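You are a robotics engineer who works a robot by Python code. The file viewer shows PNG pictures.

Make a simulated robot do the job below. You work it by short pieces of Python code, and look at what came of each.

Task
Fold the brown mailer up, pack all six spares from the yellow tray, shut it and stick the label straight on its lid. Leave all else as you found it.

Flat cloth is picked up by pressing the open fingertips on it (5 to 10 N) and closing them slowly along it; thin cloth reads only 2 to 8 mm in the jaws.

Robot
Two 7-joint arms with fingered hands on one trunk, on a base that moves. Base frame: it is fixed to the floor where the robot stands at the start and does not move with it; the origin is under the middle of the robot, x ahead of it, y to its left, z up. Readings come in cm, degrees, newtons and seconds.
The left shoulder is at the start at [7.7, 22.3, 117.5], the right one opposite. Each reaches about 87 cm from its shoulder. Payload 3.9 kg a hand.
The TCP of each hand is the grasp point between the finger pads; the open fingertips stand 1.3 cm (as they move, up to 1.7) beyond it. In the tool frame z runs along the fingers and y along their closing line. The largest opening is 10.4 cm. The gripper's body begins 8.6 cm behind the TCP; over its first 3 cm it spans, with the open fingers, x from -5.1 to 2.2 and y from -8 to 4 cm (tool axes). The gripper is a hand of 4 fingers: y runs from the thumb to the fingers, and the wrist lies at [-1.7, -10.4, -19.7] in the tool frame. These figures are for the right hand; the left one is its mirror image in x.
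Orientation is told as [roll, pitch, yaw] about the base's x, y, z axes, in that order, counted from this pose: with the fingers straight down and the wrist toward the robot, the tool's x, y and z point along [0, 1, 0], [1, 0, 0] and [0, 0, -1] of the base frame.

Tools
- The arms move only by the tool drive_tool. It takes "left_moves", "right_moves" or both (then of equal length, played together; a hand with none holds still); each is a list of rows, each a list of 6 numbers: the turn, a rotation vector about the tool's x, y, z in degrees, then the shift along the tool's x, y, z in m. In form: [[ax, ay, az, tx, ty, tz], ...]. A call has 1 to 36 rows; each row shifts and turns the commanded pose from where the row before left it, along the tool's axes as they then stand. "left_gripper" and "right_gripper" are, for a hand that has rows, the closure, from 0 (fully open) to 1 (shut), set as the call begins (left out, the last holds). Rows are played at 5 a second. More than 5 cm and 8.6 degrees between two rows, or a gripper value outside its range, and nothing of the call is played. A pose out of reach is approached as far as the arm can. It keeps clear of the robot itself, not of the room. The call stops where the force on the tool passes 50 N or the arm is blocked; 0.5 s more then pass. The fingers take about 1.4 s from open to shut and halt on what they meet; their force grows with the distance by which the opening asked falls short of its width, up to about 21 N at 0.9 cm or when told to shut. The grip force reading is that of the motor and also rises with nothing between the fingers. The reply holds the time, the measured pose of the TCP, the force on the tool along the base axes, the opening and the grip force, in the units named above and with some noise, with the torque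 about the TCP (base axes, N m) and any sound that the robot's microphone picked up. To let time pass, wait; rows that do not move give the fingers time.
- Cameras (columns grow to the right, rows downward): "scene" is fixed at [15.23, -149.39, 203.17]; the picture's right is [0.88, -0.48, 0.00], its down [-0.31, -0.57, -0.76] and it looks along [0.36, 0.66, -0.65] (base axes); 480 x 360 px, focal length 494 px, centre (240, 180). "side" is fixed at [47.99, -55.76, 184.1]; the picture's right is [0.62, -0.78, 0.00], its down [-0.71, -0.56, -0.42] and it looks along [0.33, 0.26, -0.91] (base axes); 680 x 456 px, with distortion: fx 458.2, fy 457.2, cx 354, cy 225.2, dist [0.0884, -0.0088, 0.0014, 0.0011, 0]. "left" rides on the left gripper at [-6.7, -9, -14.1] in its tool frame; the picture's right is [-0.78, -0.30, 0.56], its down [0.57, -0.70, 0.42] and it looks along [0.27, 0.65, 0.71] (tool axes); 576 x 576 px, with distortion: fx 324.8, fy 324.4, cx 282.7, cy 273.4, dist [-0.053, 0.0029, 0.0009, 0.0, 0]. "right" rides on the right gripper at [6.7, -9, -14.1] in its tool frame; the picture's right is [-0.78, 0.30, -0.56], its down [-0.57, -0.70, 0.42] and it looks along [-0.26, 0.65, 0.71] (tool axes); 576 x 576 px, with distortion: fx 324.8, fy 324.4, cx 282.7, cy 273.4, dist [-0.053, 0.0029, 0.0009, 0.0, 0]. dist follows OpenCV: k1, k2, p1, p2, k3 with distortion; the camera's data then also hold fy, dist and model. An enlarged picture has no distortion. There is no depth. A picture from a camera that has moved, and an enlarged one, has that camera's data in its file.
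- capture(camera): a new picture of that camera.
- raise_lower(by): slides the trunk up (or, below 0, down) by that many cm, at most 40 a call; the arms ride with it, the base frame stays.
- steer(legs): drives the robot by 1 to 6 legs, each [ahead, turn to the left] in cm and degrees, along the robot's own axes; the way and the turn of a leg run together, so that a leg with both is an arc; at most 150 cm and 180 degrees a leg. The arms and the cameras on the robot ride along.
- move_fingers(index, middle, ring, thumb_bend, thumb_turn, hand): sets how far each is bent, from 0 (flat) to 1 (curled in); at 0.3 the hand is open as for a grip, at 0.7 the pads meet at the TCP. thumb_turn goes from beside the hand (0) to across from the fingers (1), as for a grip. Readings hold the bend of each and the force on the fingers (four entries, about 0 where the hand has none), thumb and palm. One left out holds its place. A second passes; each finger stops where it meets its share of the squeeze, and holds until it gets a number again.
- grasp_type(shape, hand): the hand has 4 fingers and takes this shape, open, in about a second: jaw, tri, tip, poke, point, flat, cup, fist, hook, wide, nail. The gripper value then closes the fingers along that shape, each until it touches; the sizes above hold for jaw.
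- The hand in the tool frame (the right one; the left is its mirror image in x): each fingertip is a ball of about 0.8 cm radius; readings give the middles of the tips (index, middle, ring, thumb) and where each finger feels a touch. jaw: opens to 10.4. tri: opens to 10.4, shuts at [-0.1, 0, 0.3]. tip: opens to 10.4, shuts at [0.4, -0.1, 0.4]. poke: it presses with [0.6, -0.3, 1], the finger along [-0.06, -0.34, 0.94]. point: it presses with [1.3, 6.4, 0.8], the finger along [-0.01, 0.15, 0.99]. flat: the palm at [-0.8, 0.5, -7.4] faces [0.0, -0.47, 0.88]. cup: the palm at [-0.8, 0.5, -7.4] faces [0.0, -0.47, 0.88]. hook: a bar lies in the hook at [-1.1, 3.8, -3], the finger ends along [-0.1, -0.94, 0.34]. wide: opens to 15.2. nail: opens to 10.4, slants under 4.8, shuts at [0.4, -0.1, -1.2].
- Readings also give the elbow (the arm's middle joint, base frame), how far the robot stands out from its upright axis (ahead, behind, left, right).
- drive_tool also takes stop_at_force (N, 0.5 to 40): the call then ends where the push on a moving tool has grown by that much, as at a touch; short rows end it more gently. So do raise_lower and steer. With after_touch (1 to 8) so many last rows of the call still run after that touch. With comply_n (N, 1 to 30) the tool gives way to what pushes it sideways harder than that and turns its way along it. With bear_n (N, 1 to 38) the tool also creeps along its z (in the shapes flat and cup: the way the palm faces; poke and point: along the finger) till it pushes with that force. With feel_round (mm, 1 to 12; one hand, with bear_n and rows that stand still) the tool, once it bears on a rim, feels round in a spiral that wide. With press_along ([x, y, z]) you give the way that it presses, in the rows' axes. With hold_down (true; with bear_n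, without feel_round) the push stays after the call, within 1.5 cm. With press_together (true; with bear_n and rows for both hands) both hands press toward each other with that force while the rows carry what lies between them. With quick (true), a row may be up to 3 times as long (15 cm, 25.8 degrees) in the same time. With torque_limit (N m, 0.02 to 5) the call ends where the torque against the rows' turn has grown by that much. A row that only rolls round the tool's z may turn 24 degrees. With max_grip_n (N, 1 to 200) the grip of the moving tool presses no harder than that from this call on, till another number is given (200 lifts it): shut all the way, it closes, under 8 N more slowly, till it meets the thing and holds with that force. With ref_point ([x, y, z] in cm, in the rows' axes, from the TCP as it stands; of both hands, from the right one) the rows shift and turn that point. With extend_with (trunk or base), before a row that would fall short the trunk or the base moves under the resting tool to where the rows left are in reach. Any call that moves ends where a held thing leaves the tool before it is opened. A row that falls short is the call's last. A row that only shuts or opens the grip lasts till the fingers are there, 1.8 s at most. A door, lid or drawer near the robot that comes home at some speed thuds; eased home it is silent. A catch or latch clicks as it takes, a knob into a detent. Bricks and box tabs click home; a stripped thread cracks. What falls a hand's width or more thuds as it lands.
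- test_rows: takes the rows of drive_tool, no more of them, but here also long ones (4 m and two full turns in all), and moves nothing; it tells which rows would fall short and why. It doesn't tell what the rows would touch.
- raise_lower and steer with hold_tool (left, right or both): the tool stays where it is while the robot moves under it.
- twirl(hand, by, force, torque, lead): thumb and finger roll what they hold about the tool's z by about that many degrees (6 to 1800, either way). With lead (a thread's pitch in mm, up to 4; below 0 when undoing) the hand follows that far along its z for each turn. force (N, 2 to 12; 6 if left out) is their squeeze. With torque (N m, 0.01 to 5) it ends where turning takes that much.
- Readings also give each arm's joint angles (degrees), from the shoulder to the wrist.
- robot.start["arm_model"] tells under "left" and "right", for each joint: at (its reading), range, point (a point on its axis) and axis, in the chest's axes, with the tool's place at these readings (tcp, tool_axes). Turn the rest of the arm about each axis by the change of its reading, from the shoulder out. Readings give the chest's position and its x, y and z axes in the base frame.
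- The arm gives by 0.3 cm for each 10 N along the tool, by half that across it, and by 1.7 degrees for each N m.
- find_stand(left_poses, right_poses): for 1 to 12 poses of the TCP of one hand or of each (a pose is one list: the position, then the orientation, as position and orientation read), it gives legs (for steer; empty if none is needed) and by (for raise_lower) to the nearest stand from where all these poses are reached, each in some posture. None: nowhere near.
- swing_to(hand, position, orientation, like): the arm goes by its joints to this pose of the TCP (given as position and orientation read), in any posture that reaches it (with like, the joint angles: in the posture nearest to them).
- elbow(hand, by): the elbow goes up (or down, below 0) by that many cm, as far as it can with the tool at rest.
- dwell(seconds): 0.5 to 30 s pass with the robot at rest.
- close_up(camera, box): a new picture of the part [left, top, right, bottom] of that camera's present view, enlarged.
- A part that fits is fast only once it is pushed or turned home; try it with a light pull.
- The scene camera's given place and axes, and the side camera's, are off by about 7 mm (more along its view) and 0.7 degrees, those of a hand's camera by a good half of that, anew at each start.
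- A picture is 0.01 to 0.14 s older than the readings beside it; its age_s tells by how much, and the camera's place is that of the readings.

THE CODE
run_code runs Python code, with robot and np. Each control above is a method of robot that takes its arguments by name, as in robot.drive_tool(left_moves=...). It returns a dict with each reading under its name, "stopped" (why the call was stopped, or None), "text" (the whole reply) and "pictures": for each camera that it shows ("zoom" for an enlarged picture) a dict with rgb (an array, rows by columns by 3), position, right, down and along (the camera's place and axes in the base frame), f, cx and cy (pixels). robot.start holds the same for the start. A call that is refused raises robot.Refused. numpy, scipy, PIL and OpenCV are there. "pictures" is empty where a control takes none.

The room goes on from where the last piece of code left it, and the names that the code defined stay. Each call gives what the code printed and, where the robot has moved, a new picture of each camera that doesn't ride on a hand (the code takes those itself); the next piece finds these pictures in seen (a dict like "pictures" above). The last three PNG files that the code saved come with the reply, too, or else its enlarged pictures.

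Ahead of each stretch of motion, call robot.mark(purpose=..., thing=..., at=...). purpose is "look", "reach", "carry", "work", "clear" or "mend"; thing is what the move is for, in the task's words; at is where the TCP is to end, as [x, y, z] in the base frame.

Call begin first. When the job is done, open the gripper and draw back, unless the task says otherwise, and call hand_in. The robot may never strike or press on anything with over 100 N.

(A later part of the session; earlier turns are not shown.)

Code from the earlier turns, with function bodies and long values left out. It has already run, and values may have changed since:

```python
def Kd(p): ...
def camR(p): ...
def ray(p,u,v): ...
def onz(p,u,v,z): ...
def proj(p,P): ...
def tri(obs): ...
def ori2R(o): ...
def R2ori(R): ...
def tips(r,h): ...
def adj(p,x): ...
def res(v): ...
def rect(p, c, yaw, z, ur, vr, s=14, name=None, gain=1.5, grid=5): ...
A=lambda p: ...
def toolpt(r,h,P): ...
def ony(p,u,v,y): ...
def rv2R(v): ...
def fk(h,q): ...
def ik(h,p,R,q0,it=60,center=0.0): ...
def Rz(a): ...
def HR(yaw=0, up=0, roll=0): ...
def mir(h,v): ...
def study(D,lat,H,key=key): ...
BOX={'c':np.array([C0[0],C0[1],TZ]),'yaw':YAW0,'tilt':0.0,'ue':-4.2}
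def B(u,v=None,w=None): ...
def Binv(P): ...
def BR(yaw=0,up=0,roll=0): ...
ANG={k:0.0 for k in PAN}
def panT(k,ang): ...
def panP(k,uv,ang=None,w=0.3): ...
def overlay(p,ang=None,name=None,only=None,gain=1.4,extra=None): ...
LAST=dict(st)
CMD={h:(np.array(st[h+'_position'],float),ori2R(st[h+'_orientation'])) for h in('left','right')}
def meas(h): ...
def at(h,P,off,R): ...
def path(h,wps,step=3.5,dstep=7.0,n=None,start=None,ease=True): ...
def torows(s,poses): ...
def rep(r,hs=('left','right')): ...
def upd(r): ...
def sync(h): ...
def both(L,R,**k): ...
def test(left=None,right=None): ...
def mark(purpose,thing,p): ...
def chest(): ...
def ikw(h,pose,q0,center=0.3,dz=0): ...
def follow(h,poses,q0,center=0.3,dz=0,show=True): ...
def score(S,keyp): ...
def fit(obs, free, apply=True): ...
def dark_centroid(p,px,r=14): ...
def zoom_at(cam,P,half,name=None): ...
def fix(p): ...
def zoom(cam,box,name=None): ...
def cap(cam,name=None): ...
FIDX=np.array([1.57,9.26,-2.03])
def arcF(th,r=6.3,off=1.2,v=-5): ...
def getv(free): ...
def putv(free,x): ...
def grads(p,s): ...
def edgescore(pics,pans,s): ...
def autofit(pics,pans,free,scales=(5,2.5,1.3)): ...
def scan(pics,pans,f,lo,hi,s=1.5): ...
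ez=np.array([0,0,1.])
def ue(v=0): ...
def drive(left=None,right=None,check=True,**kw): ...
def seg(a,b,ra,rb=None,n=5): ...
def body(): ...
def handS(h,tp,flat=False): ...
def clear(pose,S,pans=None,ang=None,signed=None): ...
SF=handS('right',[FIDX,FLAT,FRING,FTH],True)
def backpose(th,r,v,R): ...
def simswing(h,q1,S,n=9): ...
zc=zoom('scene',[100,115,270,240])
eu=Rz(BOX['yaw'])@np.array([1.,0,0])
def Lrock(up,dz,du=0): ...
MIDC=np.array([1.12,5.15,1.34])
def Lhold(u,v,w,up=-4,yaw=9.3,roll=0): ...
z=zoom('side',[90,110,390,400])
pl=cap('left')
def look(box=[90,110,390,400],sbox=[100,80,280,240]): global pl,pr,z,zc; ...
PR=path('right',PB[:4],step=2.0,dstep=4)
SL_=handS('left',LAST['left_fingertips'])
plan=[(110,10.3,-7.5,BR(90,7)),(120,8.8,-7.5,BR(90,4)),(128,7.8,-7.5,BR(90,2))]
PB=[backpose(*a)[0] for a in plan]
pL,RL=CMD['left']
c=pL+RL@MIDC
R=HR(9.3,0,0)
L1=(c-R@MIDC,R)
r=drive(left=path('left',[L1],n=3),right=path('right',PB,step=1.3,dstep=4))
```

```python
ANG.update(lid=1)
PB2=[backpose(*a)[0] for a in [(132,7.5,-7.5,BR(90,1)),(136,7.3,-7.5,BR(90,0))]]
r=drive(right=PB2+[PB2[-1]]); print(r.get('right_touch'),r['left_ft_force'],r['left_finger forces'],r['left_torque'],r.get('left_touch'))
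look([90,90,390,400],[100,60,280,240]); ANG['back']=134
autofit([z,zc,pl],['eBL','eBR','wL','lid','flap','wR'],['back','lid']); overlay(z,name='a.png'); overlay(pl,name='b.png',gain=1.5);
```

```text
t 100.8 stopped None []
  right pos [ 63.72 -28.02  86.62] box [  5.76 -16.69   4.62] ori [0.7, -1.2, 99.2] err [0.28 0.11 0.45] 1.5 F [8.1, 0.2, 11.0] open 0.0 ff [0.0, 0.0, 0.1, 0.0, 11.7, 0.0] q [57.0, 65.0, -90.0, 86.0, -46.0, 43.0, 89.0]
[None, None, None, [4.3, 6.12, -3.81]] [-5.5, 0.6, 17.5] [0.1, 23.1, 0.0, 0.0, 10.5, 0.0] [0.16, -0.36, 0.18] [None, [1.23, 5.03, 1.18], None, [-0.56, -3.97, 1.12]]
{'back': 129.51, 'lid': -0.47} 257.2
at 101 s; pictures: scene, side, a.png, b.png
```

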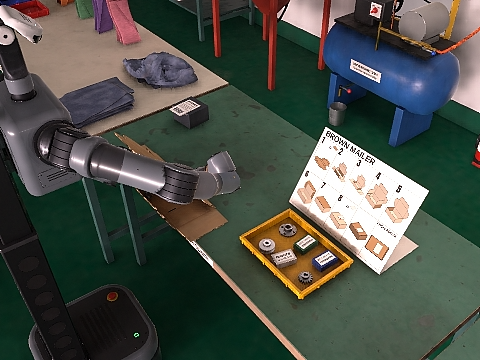

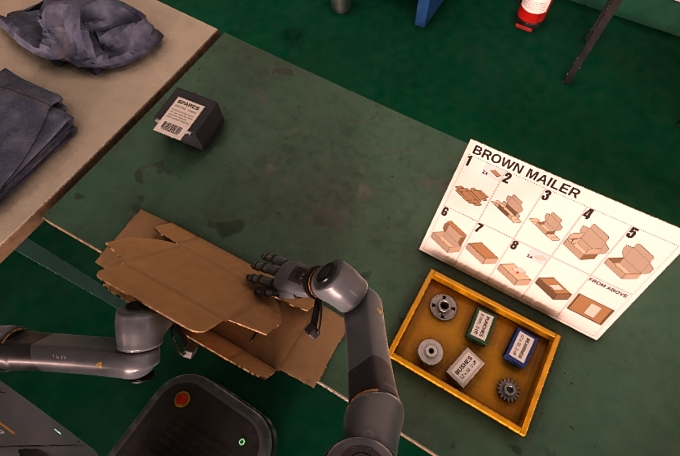

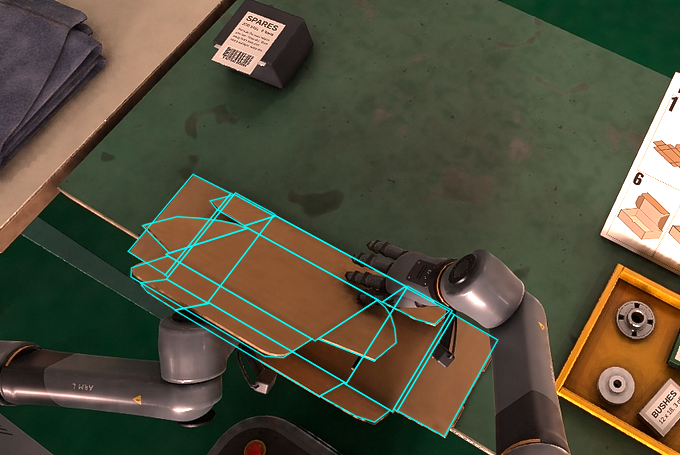

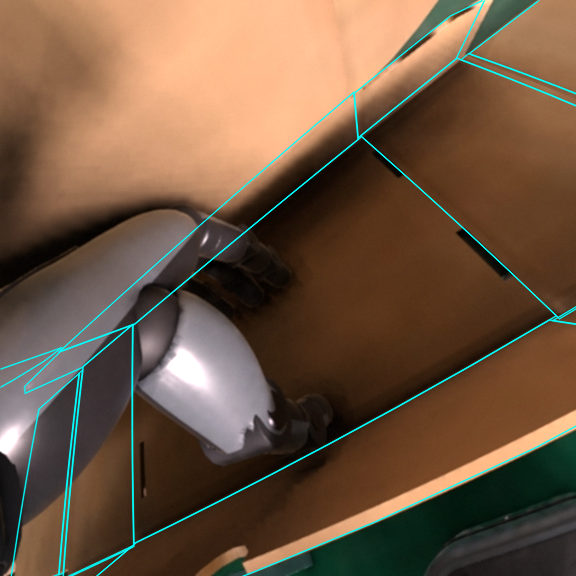

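```python
r=upd(robot.move_fingers(index=0.46,middle=0.53,ring=0.46,hand='left')); rep(r); print(r['left_fingertips'],r.get('left_touch'),r.get('right_touch'))
look([90,90,390,400],[100,60,280,240]); ANG['back']=133
autofit([z,zc,pl],['eBL','eBR','wL','lid','flap','wR'],['back','lid']); autofit([z,pl],['iR','iL','sR','sL'],['x','y','yaw']); overlay(z,name='a.png'); overlay(pl,name='b.png',gain=1.5);
```

```text
t 102.1 stopped None []
  left pos [ 52.03 -15.13  83.48] box [-3.55 -1.99  1.48] ori [-0.5, -0.9, 9.2] err [-0.   -0.1   0.74] 1.0 F [-7.8, 1.0, 16.9] open 6.13 ff [0.7, 14.0, 0.0, 0.0, 14.5, 0.0] q [0.0, 18.0, -63.0, 112.0, -26.0, -80.0, 68.0]
  right pos [ 63.84 -27.95  86.61] box [  5.89 -16.65   4.61] ori [0.6, -1.0, 98.9] err [0.4  0.18 0.44] 1.5 F [8.5, 0.3, 8.7] open 0.0 ff [0.0, 0.0, 0.0, 0.0, 12.3, 0.1] q [57.0, 65.0, -90.0, 86.0, -47.0, 43.0, 89.0]
[[-1.0, 3.93, 0.4], [1.13, 3.84, 0.25], [3.3, 3.85, 0.06], [-0.13, -3.64, 0.12]] [[-1.5, 4.18, 1.19], [1.08, 4.0, -8.41], None, [-0.59, -4.04, 1.13]] [None, None, None, [4.4, 5.98, -3.8]]
{'back': 130.11, 'lid': -1.51} 254.0
{'x': 55.22, 'y': -12.69, 'yaw': 9.65} 134.4
at 102 s; pictures: scene, side, a.png, b.png
```

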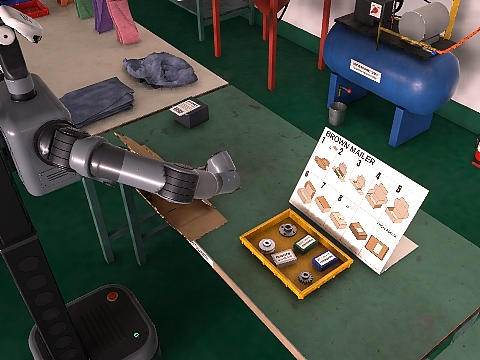

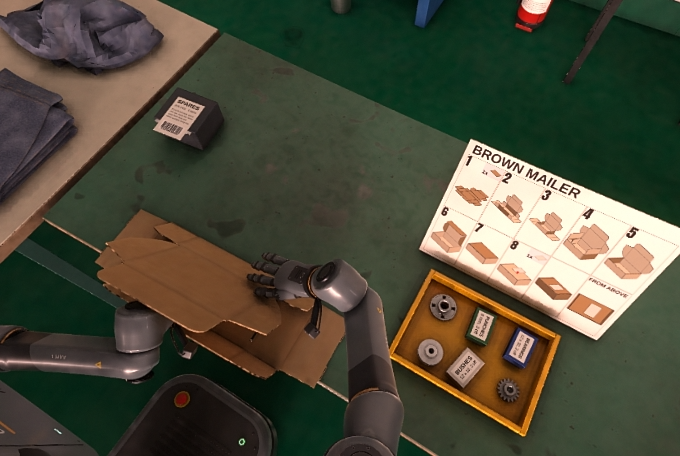

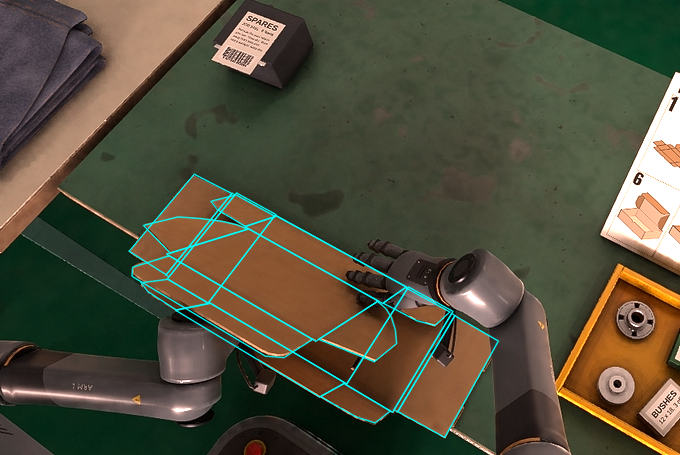

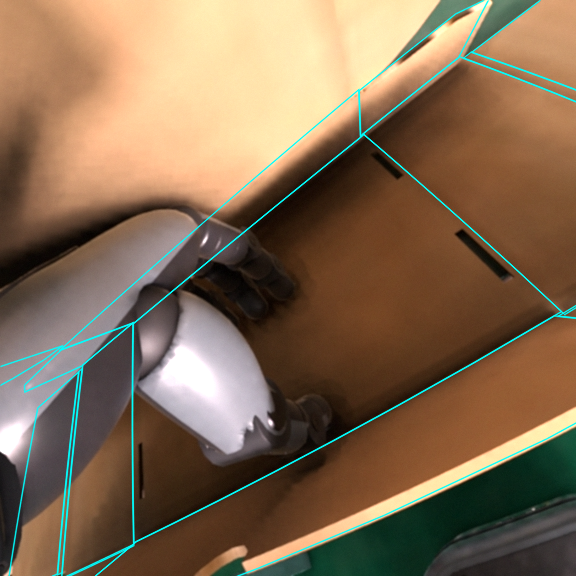

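```python
ANG.update(lid=0,wR=0)
plan=[(126,8,-7.5,BR(90,2)),(112,9.5,-7.8,BR(90,5)),(96,10.5,-8.3,BR(88,8)),(82,11,-9,BR(85,10)),(72,11,-9.5,BR(83,10))]
PB3=[backpose(*a)[0] for a in plan]
PR=path('right',PB3,step=1.5,dstep=4)
pL,RL=CMD['left']; MIDC=np.array([1.1,3.9,1.3]); c=pL+RL@MIDC; R=HR(9.3,-3.5,0); L1=(c+ez*0.15-R@MIDC,R)
r=drive(left=[CMD['left']]*2+path('left',[L1],n=3),right=PR); print(r.get('right_touch'),r.get('left_touch'))
look([90,90,390,400],[100,60,280,240])
scan([z,pl,zc],['eBL','back','eBR','lid','wL','flap'],'back',55,100); autofit([z,zc,pl],['eBL','eBR','wL','lid','flap','wR'],['back','lid']); overlay(z,name='a.png'); overlay(zc,name='b.png');
```

```text
t 103.5 stopped stopped in row 5 (left hand): the held thing left the tool; the commanded pose is now the measured one []
  left pos [ 52.31 -15.16  83.58] box [-3.28 -1.95  1.58] ori [-0.9, 0.4, 9.0] err [0. 0. 0.] 0.0 F [0.2, -0.7, 3.0] open 6.41 ff [1.8, 0.1, 0.0, 0.0, 0.0, 0.1] q [0.0, 18.0, -62.0, 112.0, -25.0, -81.0, 67.0]
  right pos [ 66.33 -27.72  89.  ] box [  8.44 -16.68   7.  ] ori [0.1, -4.7, 99.6] err [0. 0. 0.] 0.0 F [0.2, -0.2, -0.4] open 0.0 ff [0.0, 0.0, 0.0, 0.0, 0.4, 0.1] q [57.0, 64.0, -86.0, 82.0, -42.0, 48.0, 85.0]
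[None, None, None, [5.13, 5.63, -3.88]] [[-1.47, 4.39, 1.31], None, None, None]
back 100.0 [(97.0, 163.3), (94.0, 159.9), (92.0, 154.1)]
{'back': 107.02, 'lid': -5.66} 253.8
at 104 s; pictures: scene, side, a.png, b.png
```

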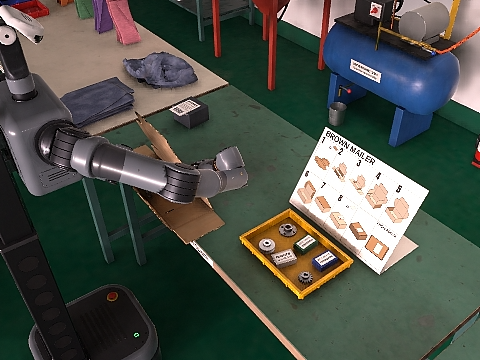

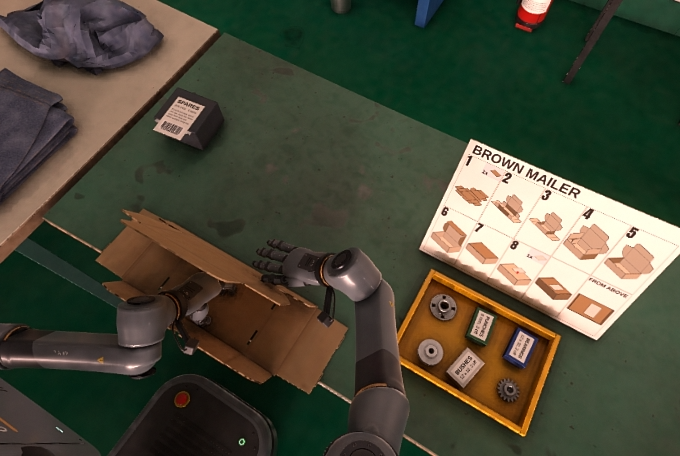

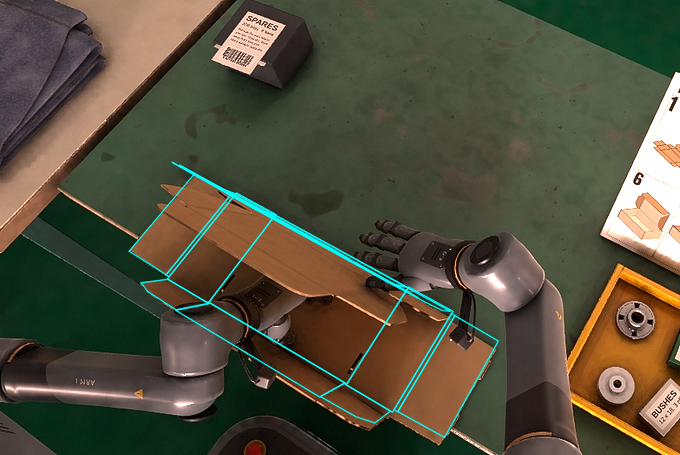

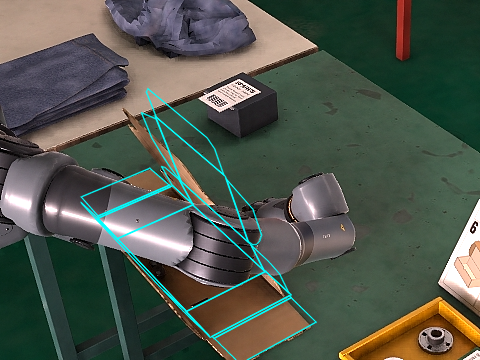

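```python
BOX['yaw']=7.5; BOX['c']=BOX['c']-eu*0.6; ANG.update(back=111,lid=0)
autofit([z,pl,zc],['iR','iL','sR','sL','base','eBL','eBR','wL','lid','flap','wR'],['x','y','yaw','back'],scales=(9,5,2.5,1.3))
print('ue',ue(-25),ue(0),ue(25))
plan=[(96,10.5,-8.3,BR(89,8)),(82,11,-9,BR(86,10)),(72,11,-9.5,BR(84,10))]
PB3=[backpose(*a)[0] for a in plan]
pL,RL=CMD['left']; R=HR(9.0,-2.5,0); c=pL+RL@MIDC; L1=(c-ez*0.65-R@MIDC,R)
r=drive(left=path('left',[L1],n=2),right=path('right',PB3,step=1.5,dstep=4)); print(r.get('right_touch'),r.get('left_touch'))
look([90,90,390,400],[100,60,280,240])
scan([z,pl,zc],['eBL','back','eBR','lid','wL','flap'],'back',55,100); autofit([z,zc,pl],['iR','iL','sR','sL','base','eBL','eBR','wL','lid','flap','wR'],['x','y','yaw','back','lid']); overlay(z,name='a.png'); overlay(zc,name='b.png');
```

```text
{'x': 54.66, 'y': -12.81, 'yaw': 8.41, 'back': 101.84} 682.3
ue -4.972227315078963 -5.099637949869051 -5.22704858465914
t 106.3 stopped None []
  left pos [ 52.26 -15.16  83.58] box [-2.72 -1.98  1.58] ori [-0.5, 1.4, 9.2] err [-0.1   0.01  0.53] 1.2 F [-5.8, 2.5, 11.8] open 6.18 ff [12.2, 0.0, 0.0, 0.0, 0.0, 0.0] q [1.0, 17.0, -62.0, 112.0, -24.0, -82.0, 66.0]
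  right pos [ 74.63 -28.2   87.48] box [ 17.5  -18.15   5.48] ori [0.1, -10.0, 92.5] err [-0.2   0.21  0.04] 0.1 F [0.6, 0.5, 0.3] open 0.0 ff [0.1, 0.0, 0.0, 0.1, 0.5, 0.0] q [55.0, 52.0, -83.0, 57.0, -32.0, 55.0, 77.0]
[None, None, None, [5.27, 6.18, -4.78]] [[-1.38, 4.14, 1.18], None, None, None]
back 68.0 [(68.0, 292.4), (82.0, 184.2), (94.0, 165.8)]
{'x': 54.54, 'y': -12.84, 'yaw': 7.87, 'back': 67.77, 'lid': 1.23} 685.9
at 106 s; pictures: scene, side, a.png, b.png
```

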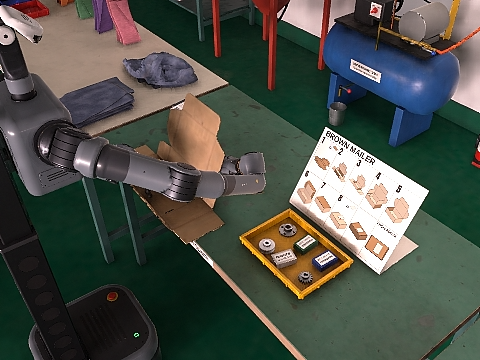

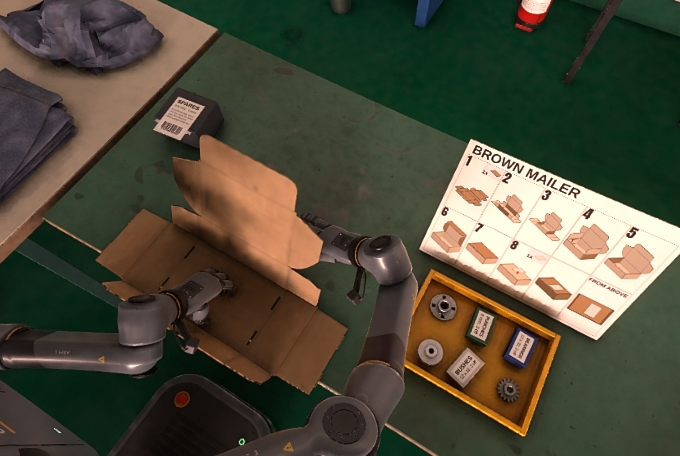

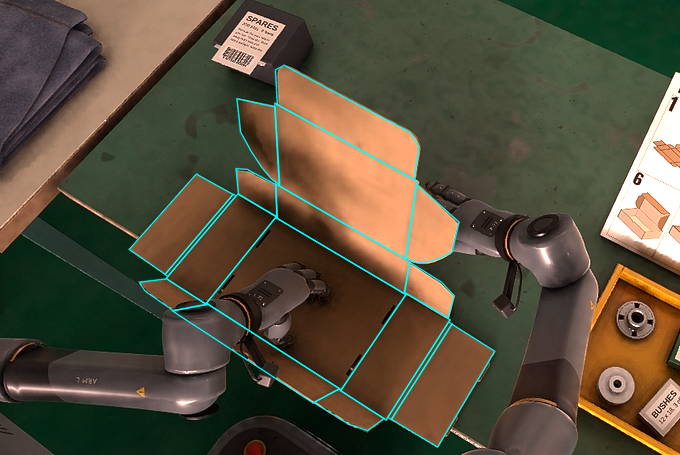

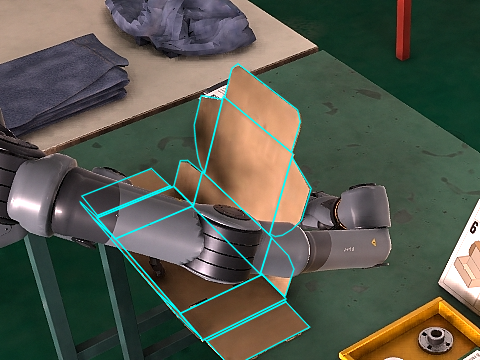

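```python
r=upd(robot.dwell(seconds=3)); print(r['right_finger forces'],r['right_ft_force'],r['right_torque'])
plan=[(82,11,-9,BR(86,10)),(96,10.5,-8.3,BR(89,8)),(112,9.5,-7.8,BR(91,5)),(124,8.3,-7.5,BR(91,2))]
ANG['lid']=0.5
PB3=[backpose(*a)[0] for a in plan]
r=drive(right=path('right',PB3,step=1.8,dstep=4)); print(r.get('right_touch'),r['left_finger forces'])
for s in(1,2,4,6):
    r=upd(robot.dwell(seconds=s)); print(r['t'],r['right_ft_force'],r['right_torque'],r['right_finger forces'],r['left_finger forces'])
look([90,90,390,400],[100,60,280,240]); scan([z,pl,zc],['eBL','back','eBR','lid','wL','flap'],'back',110,135)
```

```text
[0.0, 0.0, 0.1, 0.0, 0.2, 0.0] [0.9, -0.4, -0.4] [0.01, -0.03, -0.02]
t 111.4 stopped None []
  right pos [ 63.67 -28.48  87.91] box [  6.9  -16.74   5.91] ori [0.0, -2.0, 98.8] err [-0.02 -0.09  0.07] 0.1 F [0.8, -0.3, 1.5] open 9.6 ff [0.1, 0.0, 0.0, 0.1, 2.4, 0.0] q [56.0, 67.0, -88.0, 88.0, -47.0, 44.0, 89.0]
[None, None, None, [4.76, 5.91, -3.83]] [15.4, 1.1, 0.0, 0.1, 0.0, 0.0]
112.4 [2.1, 1.2, 2.5] [0.07, 0.18, -0.12] [0.0, 0.0, 0.0, 0.0, 2.6, 0.1] [13.8, 1.7, 0.0, 0.0, 0.1, 0.0]
114.4 [2.4, -0.2, 1.6] [0.06, 0.22, -0.18] [0.0, 0.0, 0.0, 0.0, 2.9, 0.0] [16.0, 1.9, 0.0, 0.0, 0.1, 0.0]
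118.4 [1.1, -0.5, 1.8] [0.1, 0.08, -0.02] [0.0, 0.0, 0.0, 0.1, 1.3, 0.0] [13.7, 0.2, 0.0, 0.0, 0.0, 0.1]
124.4 [1.3, 0.3, -0.4] [0.0, 0.09, -0.06] [0.0, 0.0, 0.0, 0.1, 1.0, 0.0] [12.6, 0.1, 0.0, 0.0, 0.1, 0.0]
back 123.0 [(123.0, 292.8), (134.0, 216.6)]
at 124 s; pictures: scene, side, 252_zoom.png, 253_zoom.png
```

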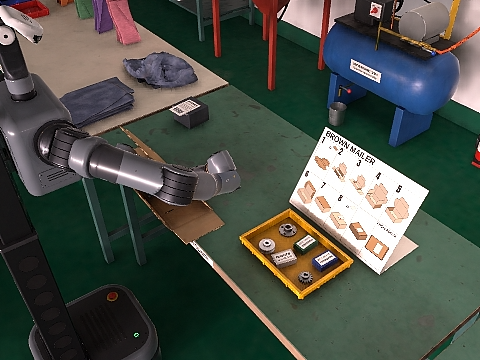

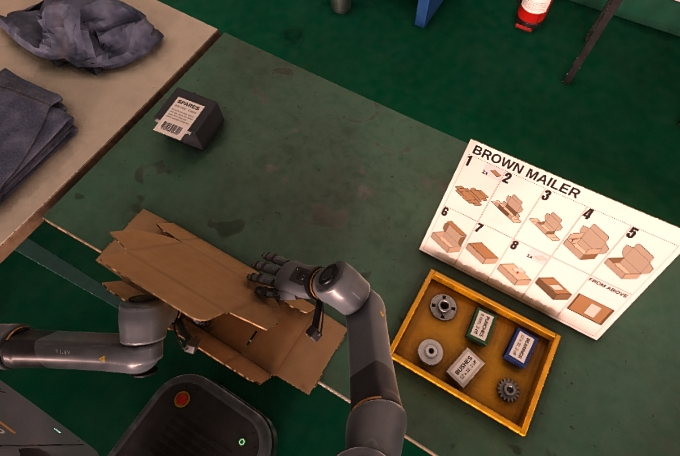

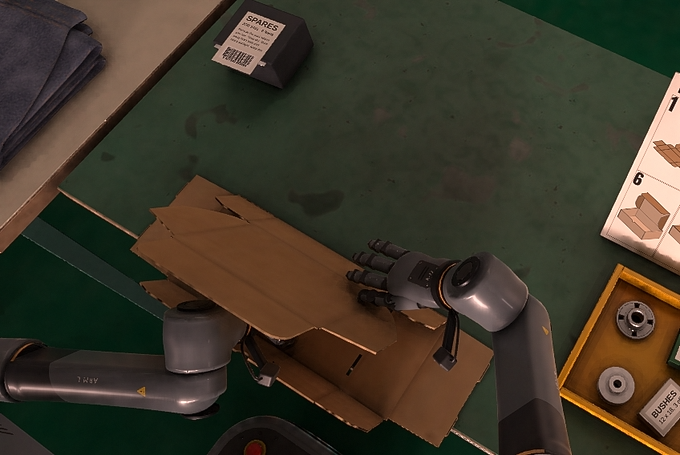

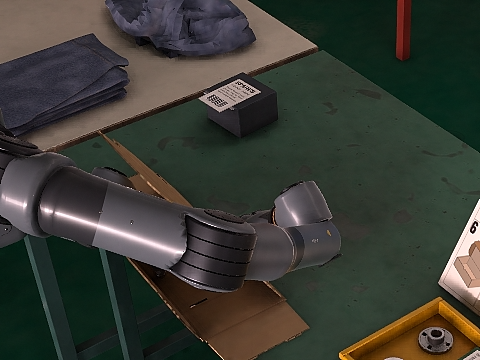

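```python
for s in(5,8):
    r=upd(robot.dwell(seconds=s)); print(r['t'],r['right_ft_force'],r['right_torque'],r['right_finger forces'],r['left_finger forces'])
```

```text
129.4 [-0.1, -0.5, 0.3] [0.03, 0.07, -0.02] [0.0, 0.0, 0.0, 0.0, 1.2, 0.0] [12.7, 0.1, 0.0, 0.0, 0.0, 0.0]
137.4 [1.8, -0.2, 0.8] [0.02, 0.06, -0.09] [0.0, 0.0, 0.0, 0.0, 1.1, 0.0] [12.4, 0.1, 0.0, 0.0, 0.1, 0.0]
at 137 s; pictures: scene, side
```

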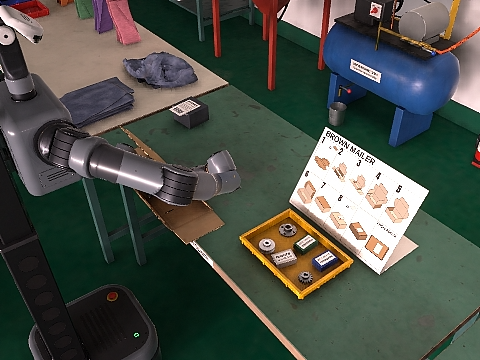

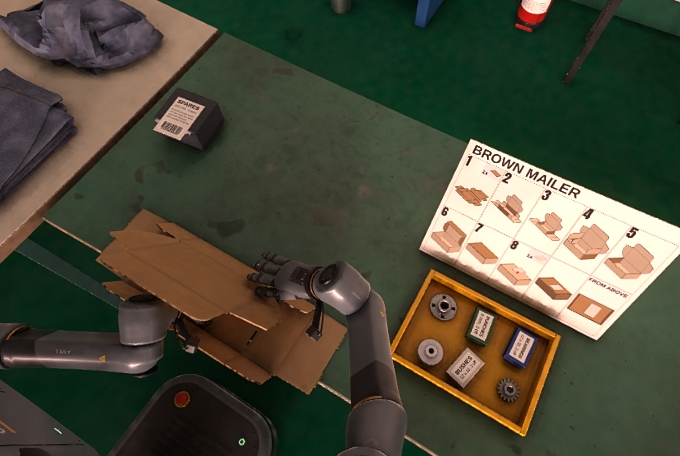

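```python
plan=[(110,9.5,-7.8,BR(91,5)),(94,10.5,-8.3,BR(89,8)),(80,11,-9,BR(86,10)),(68,11,-9.5,BR(84,10)),(56,11.5,-10,BR(80,10))]
PB3=[backpose(*a)[0] for a in plan]
for seg_ in(PB3[:2],PB3[2:3],PB3[3:4]):
    r=drive(right=path('right',seg_,step=1.6,dstep=4),quiet=True)
    look([90,90,390,400],[100,60,280,240]); scan([z,pl,zc],['eBL','back','eBR','lid','wL','flap'],'back',55,110); print(r['right_finger forces'],r.get('right_touch'),r['right_torque'])
    if not r.get('right_touch'): break
overlay(z,name='a.png'); overlay(zc,name='b.png');
```

```text
back 101.0 [(101.0, 323.4), (91.0, 315.8), (96.0, 251.2)]
[0.1, 0.0, 0.0, 0.0, 0.4, 0.1] [None, None, None, [4.41, 5.81, -5.02]] [0.0, 0.03, -0.02]
back 77.0 [(77.0, 307.1), (102.0, 281.6), (88.0, 208.3)]
[0.0, 0.0, 0.0, 0.0, 0.5, 0.1] [None, None, None, [4.93, 5.75, -5.02]] [-0.01, 0.02, 0.0]
back 64.0 [(64.0, 314.2), (102.0, 261.9), (80.0, 198.1)]
[0.1, 0.0, 0.0, 0.0, 0.1, 0.0] None [0.0, 0.02, -0.02]
at 141 s; pictures: scene, side, a.png, b.png
```

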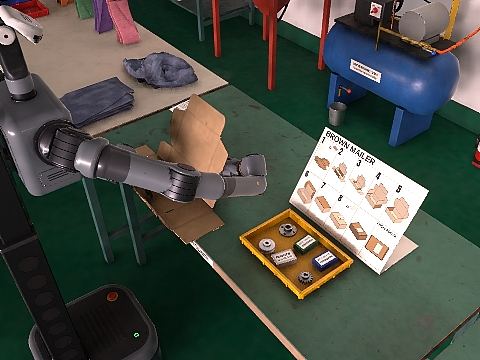

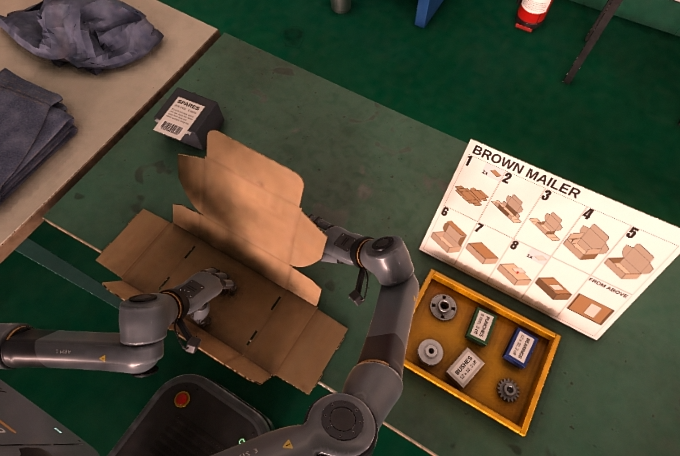

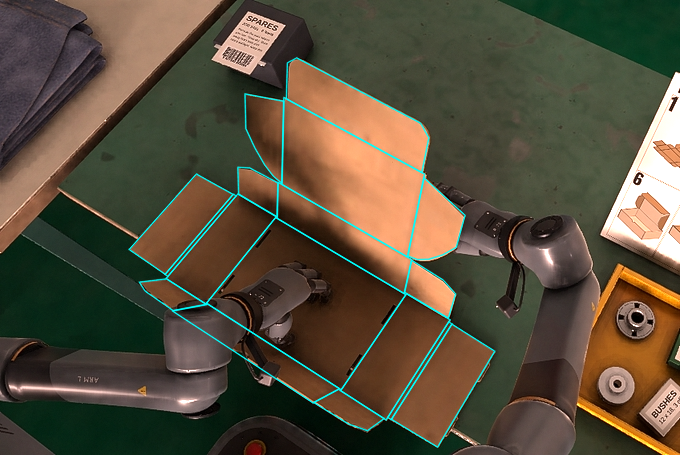

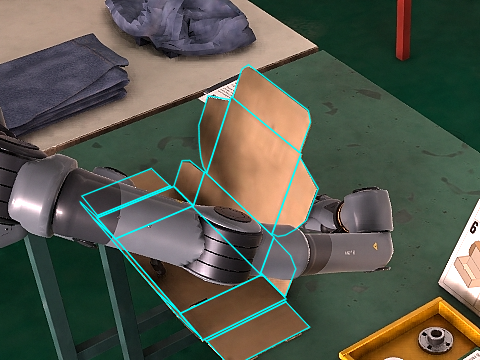

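```python
r=upd(robot.dwell(seconds=1)); print(r['right_finger forces'],r.get('right_touch'))
look([90,90,390,400],[100,60,280,240]); autofit([z,zc,pl],['eBL','eBR','wL','lid','flap','wR'],['back','lid'],scales=(2.5,1.3))
print(clear(meas('right'),handS('right',r['right_fingertips'],True),['back','lid','wR','eBR']))
scan([z,pl],['front','eFR','eFL'],'front',45,85)
pr=cap('right','a.png'); za=zoom_at('right',tips(r,'right')[3],90,'b.png')
```

```text
[0.1, 0.1, 0.0, 0.1, 0.4, 0.0] [None, None, None, [4.92, 5.6, -5.33]]
{'back': 64.5, 'lid': -0.57} 342.7
{'back': (3.11, 60), 'lid': (0.85, 60), 'wR': (-0.82, 55), 'eBR': (3.23, 60)}
front 64.0 [(64.0, 83.7), (84.0, 52.8), (73.0, 45.4)]
at 142 s; pictures: scene, side, a.png, b.png
```

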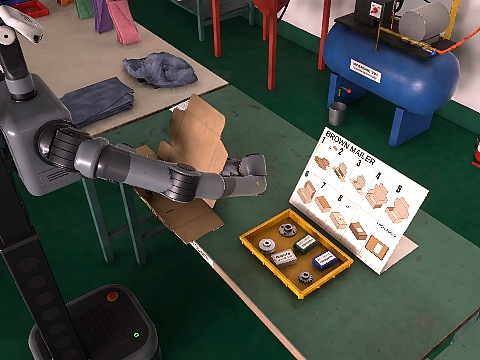

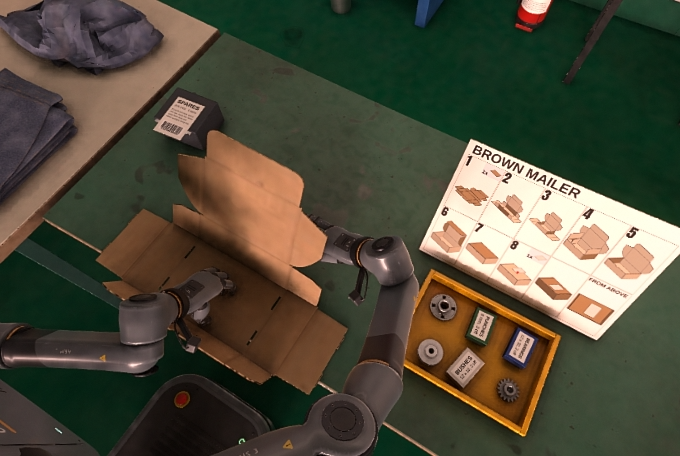

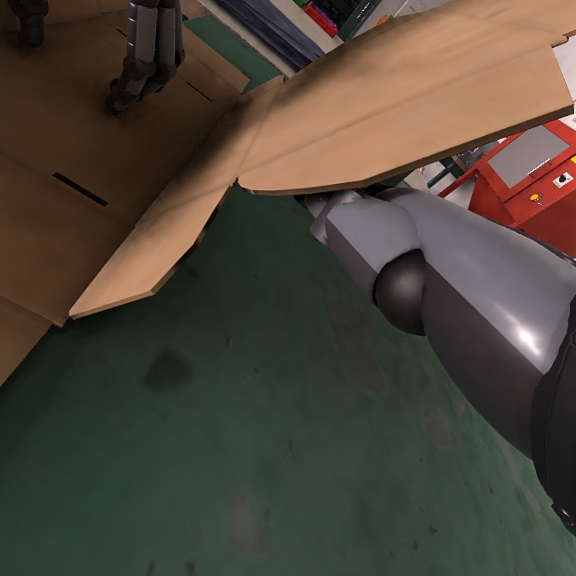

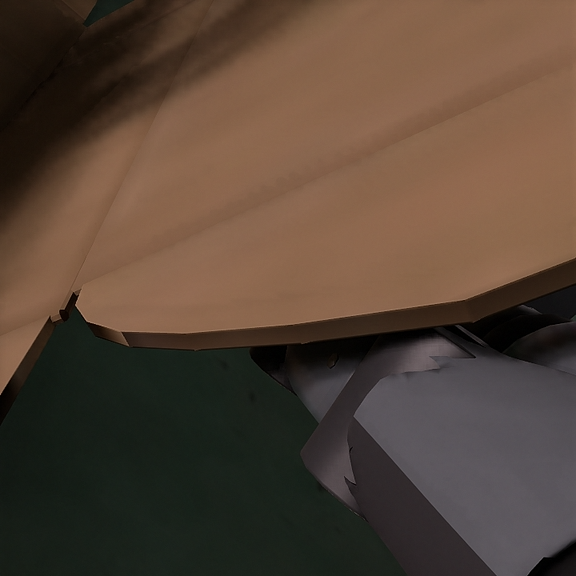

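```python
ANG.update(lid=0,front=64)
plan=[(58,11.5,-10.3,BR(80,10)),(48,11.5,-12,BR(74,8))]
PB3=[backpose(*a)[0] for a in plan]
print([Binv(p[0]+p[1]@FIDX) for p in PB3])
mark('clear','brown mailer lid',PB3[-1])
RL=BR(-25,-2,0)
pL,R0_=meas('left'); 
PL=[(CMD['left'][0]+ez*1.0,CMD['left'][1])]+path('left',[(B(-1.8,2,3.2),BR(-12,-2)),(B(-0.3,6,2.3),RL)],start=(CMD['left'][0]+ez*1.0,CMD['left'][1]),n=6)
r=drive(left=PL,right=path('right',PB3,n=7),lg=0.25); print(r.get('right_touch'),r['left_fingertips'])
r=drive(left=[(B(-0.3,6,1.5),RL),(B(-0.3,6,0.9),RL),(B(-0.3,6,0.9),RL)]); print(r.get('left_touch'))
look([90,90,390,400],[100,60,280,240]); scan([z,pl,zc],['eBL','back','eBR','lid','wL','flap'],'back',30,75)
autofit([z,zc,pl],['iR','iL','sR','sL','base','eBL','eBR','wL','lid','flap','wR'],['x','y','yaw','back','lid']); overlay(z,name='a.png'); overlay(zc,name='b.png'); print(LAST.get('right_touch'))
```

```text
[array([ 19.41, -10.3 ,   6.95]), array([ 20.47, -12.  ,   4.86])]
t 144.8 stopped None []
  left pos [53.33 -7.05 84.32] box [-0.41  5.9   2.32] ori [0.1, 2.4, -17.0] err [-0.1  -0.11  0.02] 0.4 F [0.9, 0.2, 1.1] open 7.68 ff [0.1, 0.1, 0.0, 0.0, 0.0, 0.1] q [2.0, 39.0, -53.0, 124.0, 2.0, -65.0, 41.0]
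  right pos [ 76.85 -30.8   83.6 ] box [ 19.64 -20.84   1.6 ] ori [-0.3, -7.9, 82.2] err [0.09 0.14 0.03] 0.4 F [0.5, 0.6, 0.0] open 9.6 ff [0.0, 0.0, 0.0, 0.1, 0.1, 0.1] q [51.0, 50.0, -82.0, 52.0, -32.0, 48.0, 79.0]
None [[-1.07, 4.73, 0.41], [1.05, 4.69, 0.42], [3.37, 4.75, 0.01], [-0.06, -4.9, 0.27]]
t 145.9 stopped None []
  left pos [53.63 -7.   83.52] box [-0.11  5.91  1.52] ori [0.1, 0.9, -17.1] err [ 0.2  -0.06  0.62] 1.1 F [-2.7, 1.1, 15.1] open 7.67 ff [3.6, 11.2, 0.1, 0.0, 0.0, 0.0] q [1.0, 38.0, -53.0, 122.0, 0.0, -62.0, 41.0]
[[-1.62, 5.0, 1.22], [0.96, 4.56, 1.23], None, None]
back 59.0 [(59.0, 293.5), (67.0, 142.8), (69.0, 141.5)]
{'x': 54.52, 'y': -12.82, 'yaw': 7.57, 'back': 59.37, 'lid': -1.3} 650.1
[None, None, None, [4.92, 5.6, -5.33]]
at 146 s; pictures: scene, side, a.png, b.png
```

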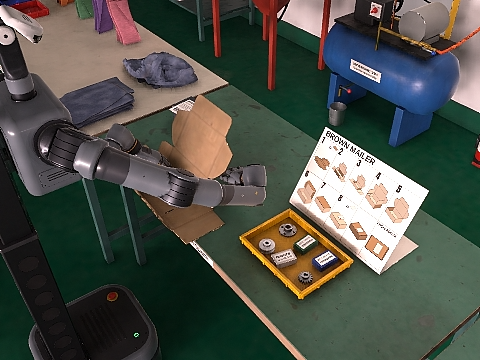

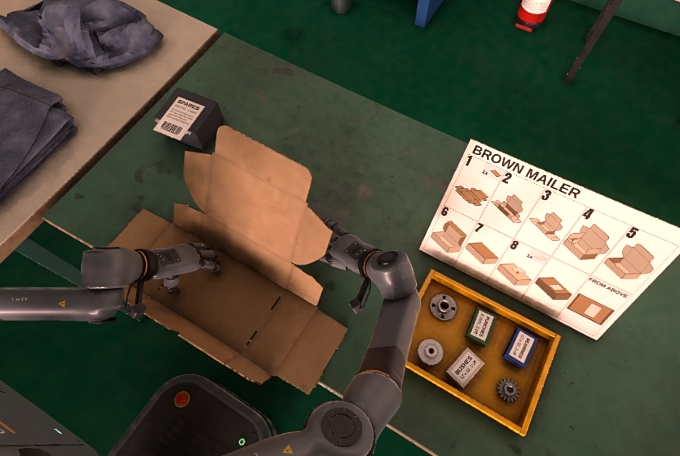

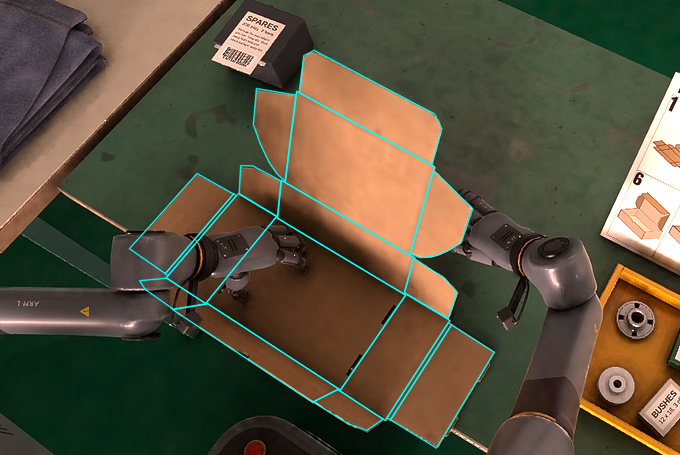

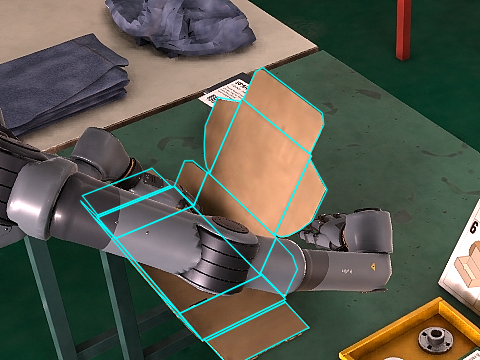

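```python
def upd(r):
    for h in('left','right'):
        if h+'_position' in r: LAST.pop(h+'_touch',None)
    LAST.update({k:v for k,v in r.items() if k!='pictures'}); return r
JI=np.array([1.15,5.92,0.28]); JM=np.array([-1.1,5.97,0.38]); JR=np.array([-3.5,5.95,0.02]); JT=np.array([0,-6.03,0.1])
SJ=handS('right',[JI,JM,JR,JT])
def minclear(poses,S,pans=None,ang=None):
    out=[]
    for p in poses:
        c=clear(p,S,pans,ang); k=min(c,key=lambda k:c[k][0]); Q=Binv(p[0]+S[:,:3]@p[1].T); out.append((k,)+c[k]+(round(float((Q[:,2]-S[:,3]).min()),1),))
    return out
Re=BR(38,0)
p1=at('right',(16,-22,4.5),JI,BR(45,0))
PR=path('right',[at('right',(21,-17,5.5),FIDX,BR(62,4)),p1],step=2.5)
print(minclear(PR,SF)); print(minclear([p1],SJ))
E1=[at('right',(15,-19,4.3),JI,Re),at('right',(12,-17.8,4.3),JI,Re),at('right',(8.5,-17.6,4.5),JI,Re),at('right',(5.8,-16.8,4.6),JI,Re),at('right',(5.0,-14,4.6),JI,Re),at('right',(5.6,-9.8,4.5),JI,Re)]
for wa in(59,83):
    a=dict(ANG); a['back']=wa; print(wa,minclear(E1,SJ,['back','lid','wR','front','eFR'],a))
mark('reach','brown mailer ear',E1[0])
r=drive(right=PR)
r=upd(robot.grasp_type(shape='jaw',hand='right')); print(r['right_fingertips'])
test(right=path('right',E1));
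```

```text
[('wR', 2.5, 58, 4.1), ('wR', 2.98, 59, 4.4), ('wR', 3.14, 60, 4.7), ('wR', 2.87, 60, 5.1), ('wR', 2.54, 60, 5.5), ('wR', 2.53, 60, 5.8)]
[('eBR', 3.54, 29, 3.6)]
59 [('wR', 2.02, 24, 3.4), ('wR', 2.36, 35, 3.4), ('wR', 4.34, 35, 3.6), ('back', 5.33, 30, 3.7), ('back', 4.18, 40, 3.7), ('back', 1.55, 50, 3.6)]
83 [('wR', 2.33, 1, 3.4), ('wR', 1.04, 21, 3.4), ('wR', 2.6, 33, 3.6), ('wR', 3.14, 35, 3.7), ('wR', 2.37, 35, 3.7), ('back', 0.19, 50, 3.6)]
t 148.3 stopped None []
  right pos [ 70.55 -37.83  86.76] box [ 12.6  -26.9    4.76] ori [-0.1, 0.0, 53.0] err [-0.04  0.09 -0.02] 0.4 F [0.4, -0.2, 0.6] open 9.6 ff [0.1, 0.0, 0.1, 0.0, 0.0, 0.0] q [56.0, 77.0, -94.0, 89.0, -46.0, 18.0, 119.0]
[[1.21, 6.03, 0.12], [-1.12, 6.32, 0.35], [-3.45, 6.3, -0.08], [0.96, -5.14, 0.45]]
every row is in reach
right fingertips at the last pose, as now bent (base frame): [[61.3, -21.7, 86.6], [63.1, -23.1, 86.4], [64.8, -24.8, 86.9], [53.6, -30.4, 86.5]]
at 149 s; pictures: scene, side
```

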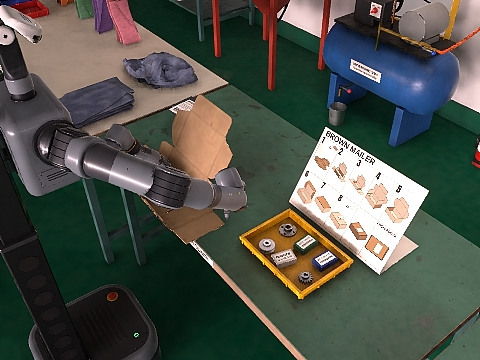

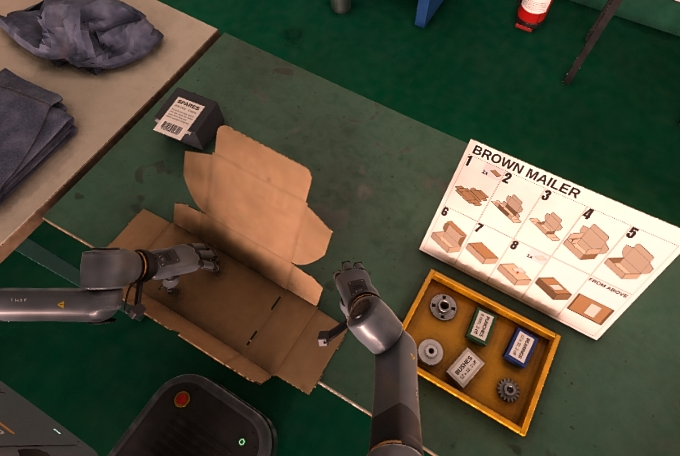

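```python
mark('work','brown mailer ear',E1[-1])
r=drive(right=path('right',E1[:4],step=1.4)); print(r.get('right_touch'))
def ears(wall,ear,lo=50,hi=100,elo=0,ehi=150):
    pans={'back':['back','lid','wL','flap','wR','eBL'],'front':['front','eFL']}[wall]
    if ear in pans: pans=[p for p in pans if p!=ear]
    scan([z,zc,pl,pr],pans,wall,lo,hi); scan([z,zc,pl,pr],[ear],ear,elo,ehi)
look([130,150,370,400],[110,100,270,250]); ears('back','eBR'); overlay(z,name='a.png'); overlay(pr,name='b.png');
```

```text
t 152.3 stopped None []
  right pos [ 59.09 -33.71  86.89] box [  1.78 -21.31   4.89] ori [-0.2, -0.1, 45.5] err [-0.07  0.03  0.01] 0.2 F [0.4, -0.7, -0.8] open 9.28 ff [1.3, 0.1, 0.0, 0.0, 0.1, 0.1] q [88.0, 77.0, -141.0, 115.0, -44.0, -13.0, 134.0]
[[1.97, 5.21, -1.84], None, None, None]
back 93.0 [(93.0, 297.2), (98.0, 233.9), (89.0, 182.0)]
eBR 44.0 [(44.0, 44.2), (16.0, 31.3), (55.0, 28.0)]
at 153 s; pictures: scene, side, a.png, b.png
```

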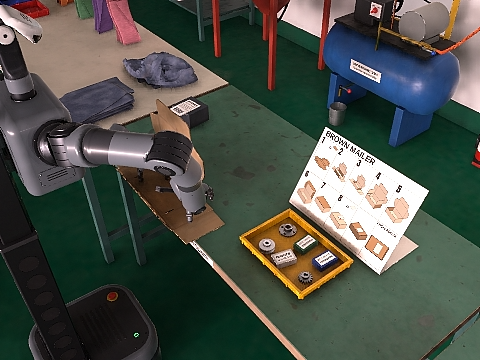

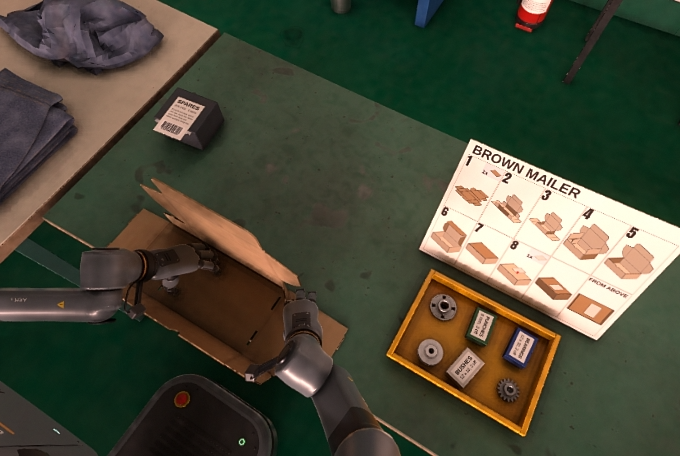

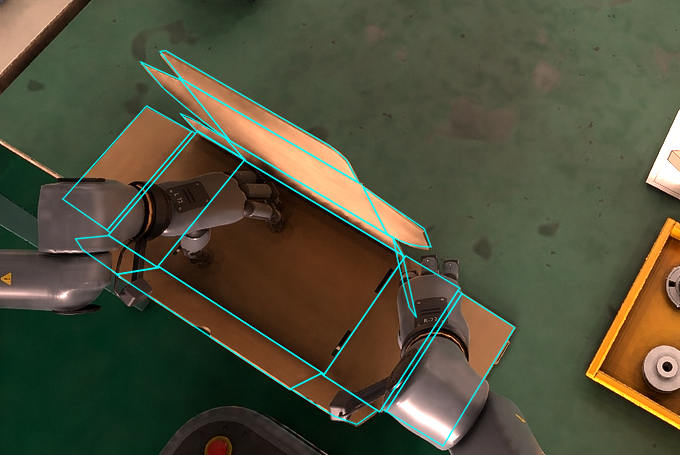

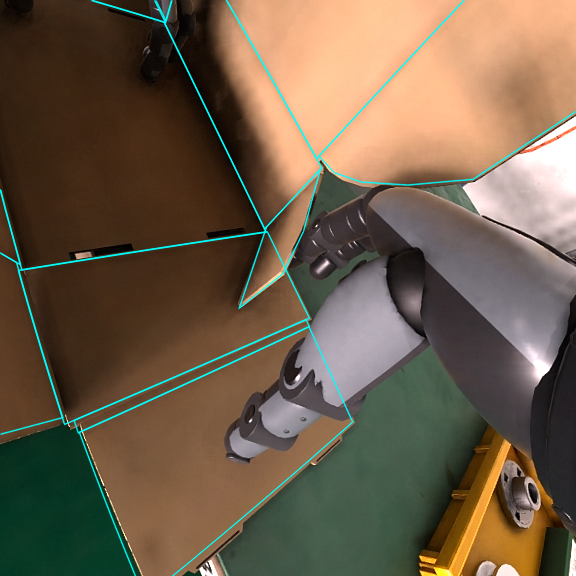

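```python
E2=[at('right',(4.3,-15.2,4.6),JI,Re),at('right',(4.2,-13,4.6),JI,Re),at('right',(4.8,-10.6,4.5),JI,Re)]
r=drive(right=path('right',E2,step=1.2)); print(r.get('right_touch'))
look([130,150,370,400],[110,100,270,250]); ears('back','eBR',45,100,70,150); overlay(z,name='a.png'); overlay(pr,name='b.png');
```

```text
t 156.7 stopped None []
  right pos [ 57.14 -27.39  86.82] box [  0.68 -14.79   4.82] ori [-0.4, -0.2, 45.7] err [-0.21  0.34  0.04] 0.5 F [0.1, 0.1, 0.2] open 9.29 ff [0.7, 0.0, 0.1, 0.0, 0.0, 0.0] q [87.0, 69.0, -139.0, 121.0, -23.0, -24.0, 118.0]
[[1.66, 5.7, 1.1], None, None, None]
back 63.0 [(63.0, 306.0), (83.0, 176.6), (89.0, 175.4)]
eBR 122.0 [(122.0, 49.7), (118.0, 42.0), (116.0, 40.0)]
at 157 s; pictures: scene, side, a.png, b.png
```

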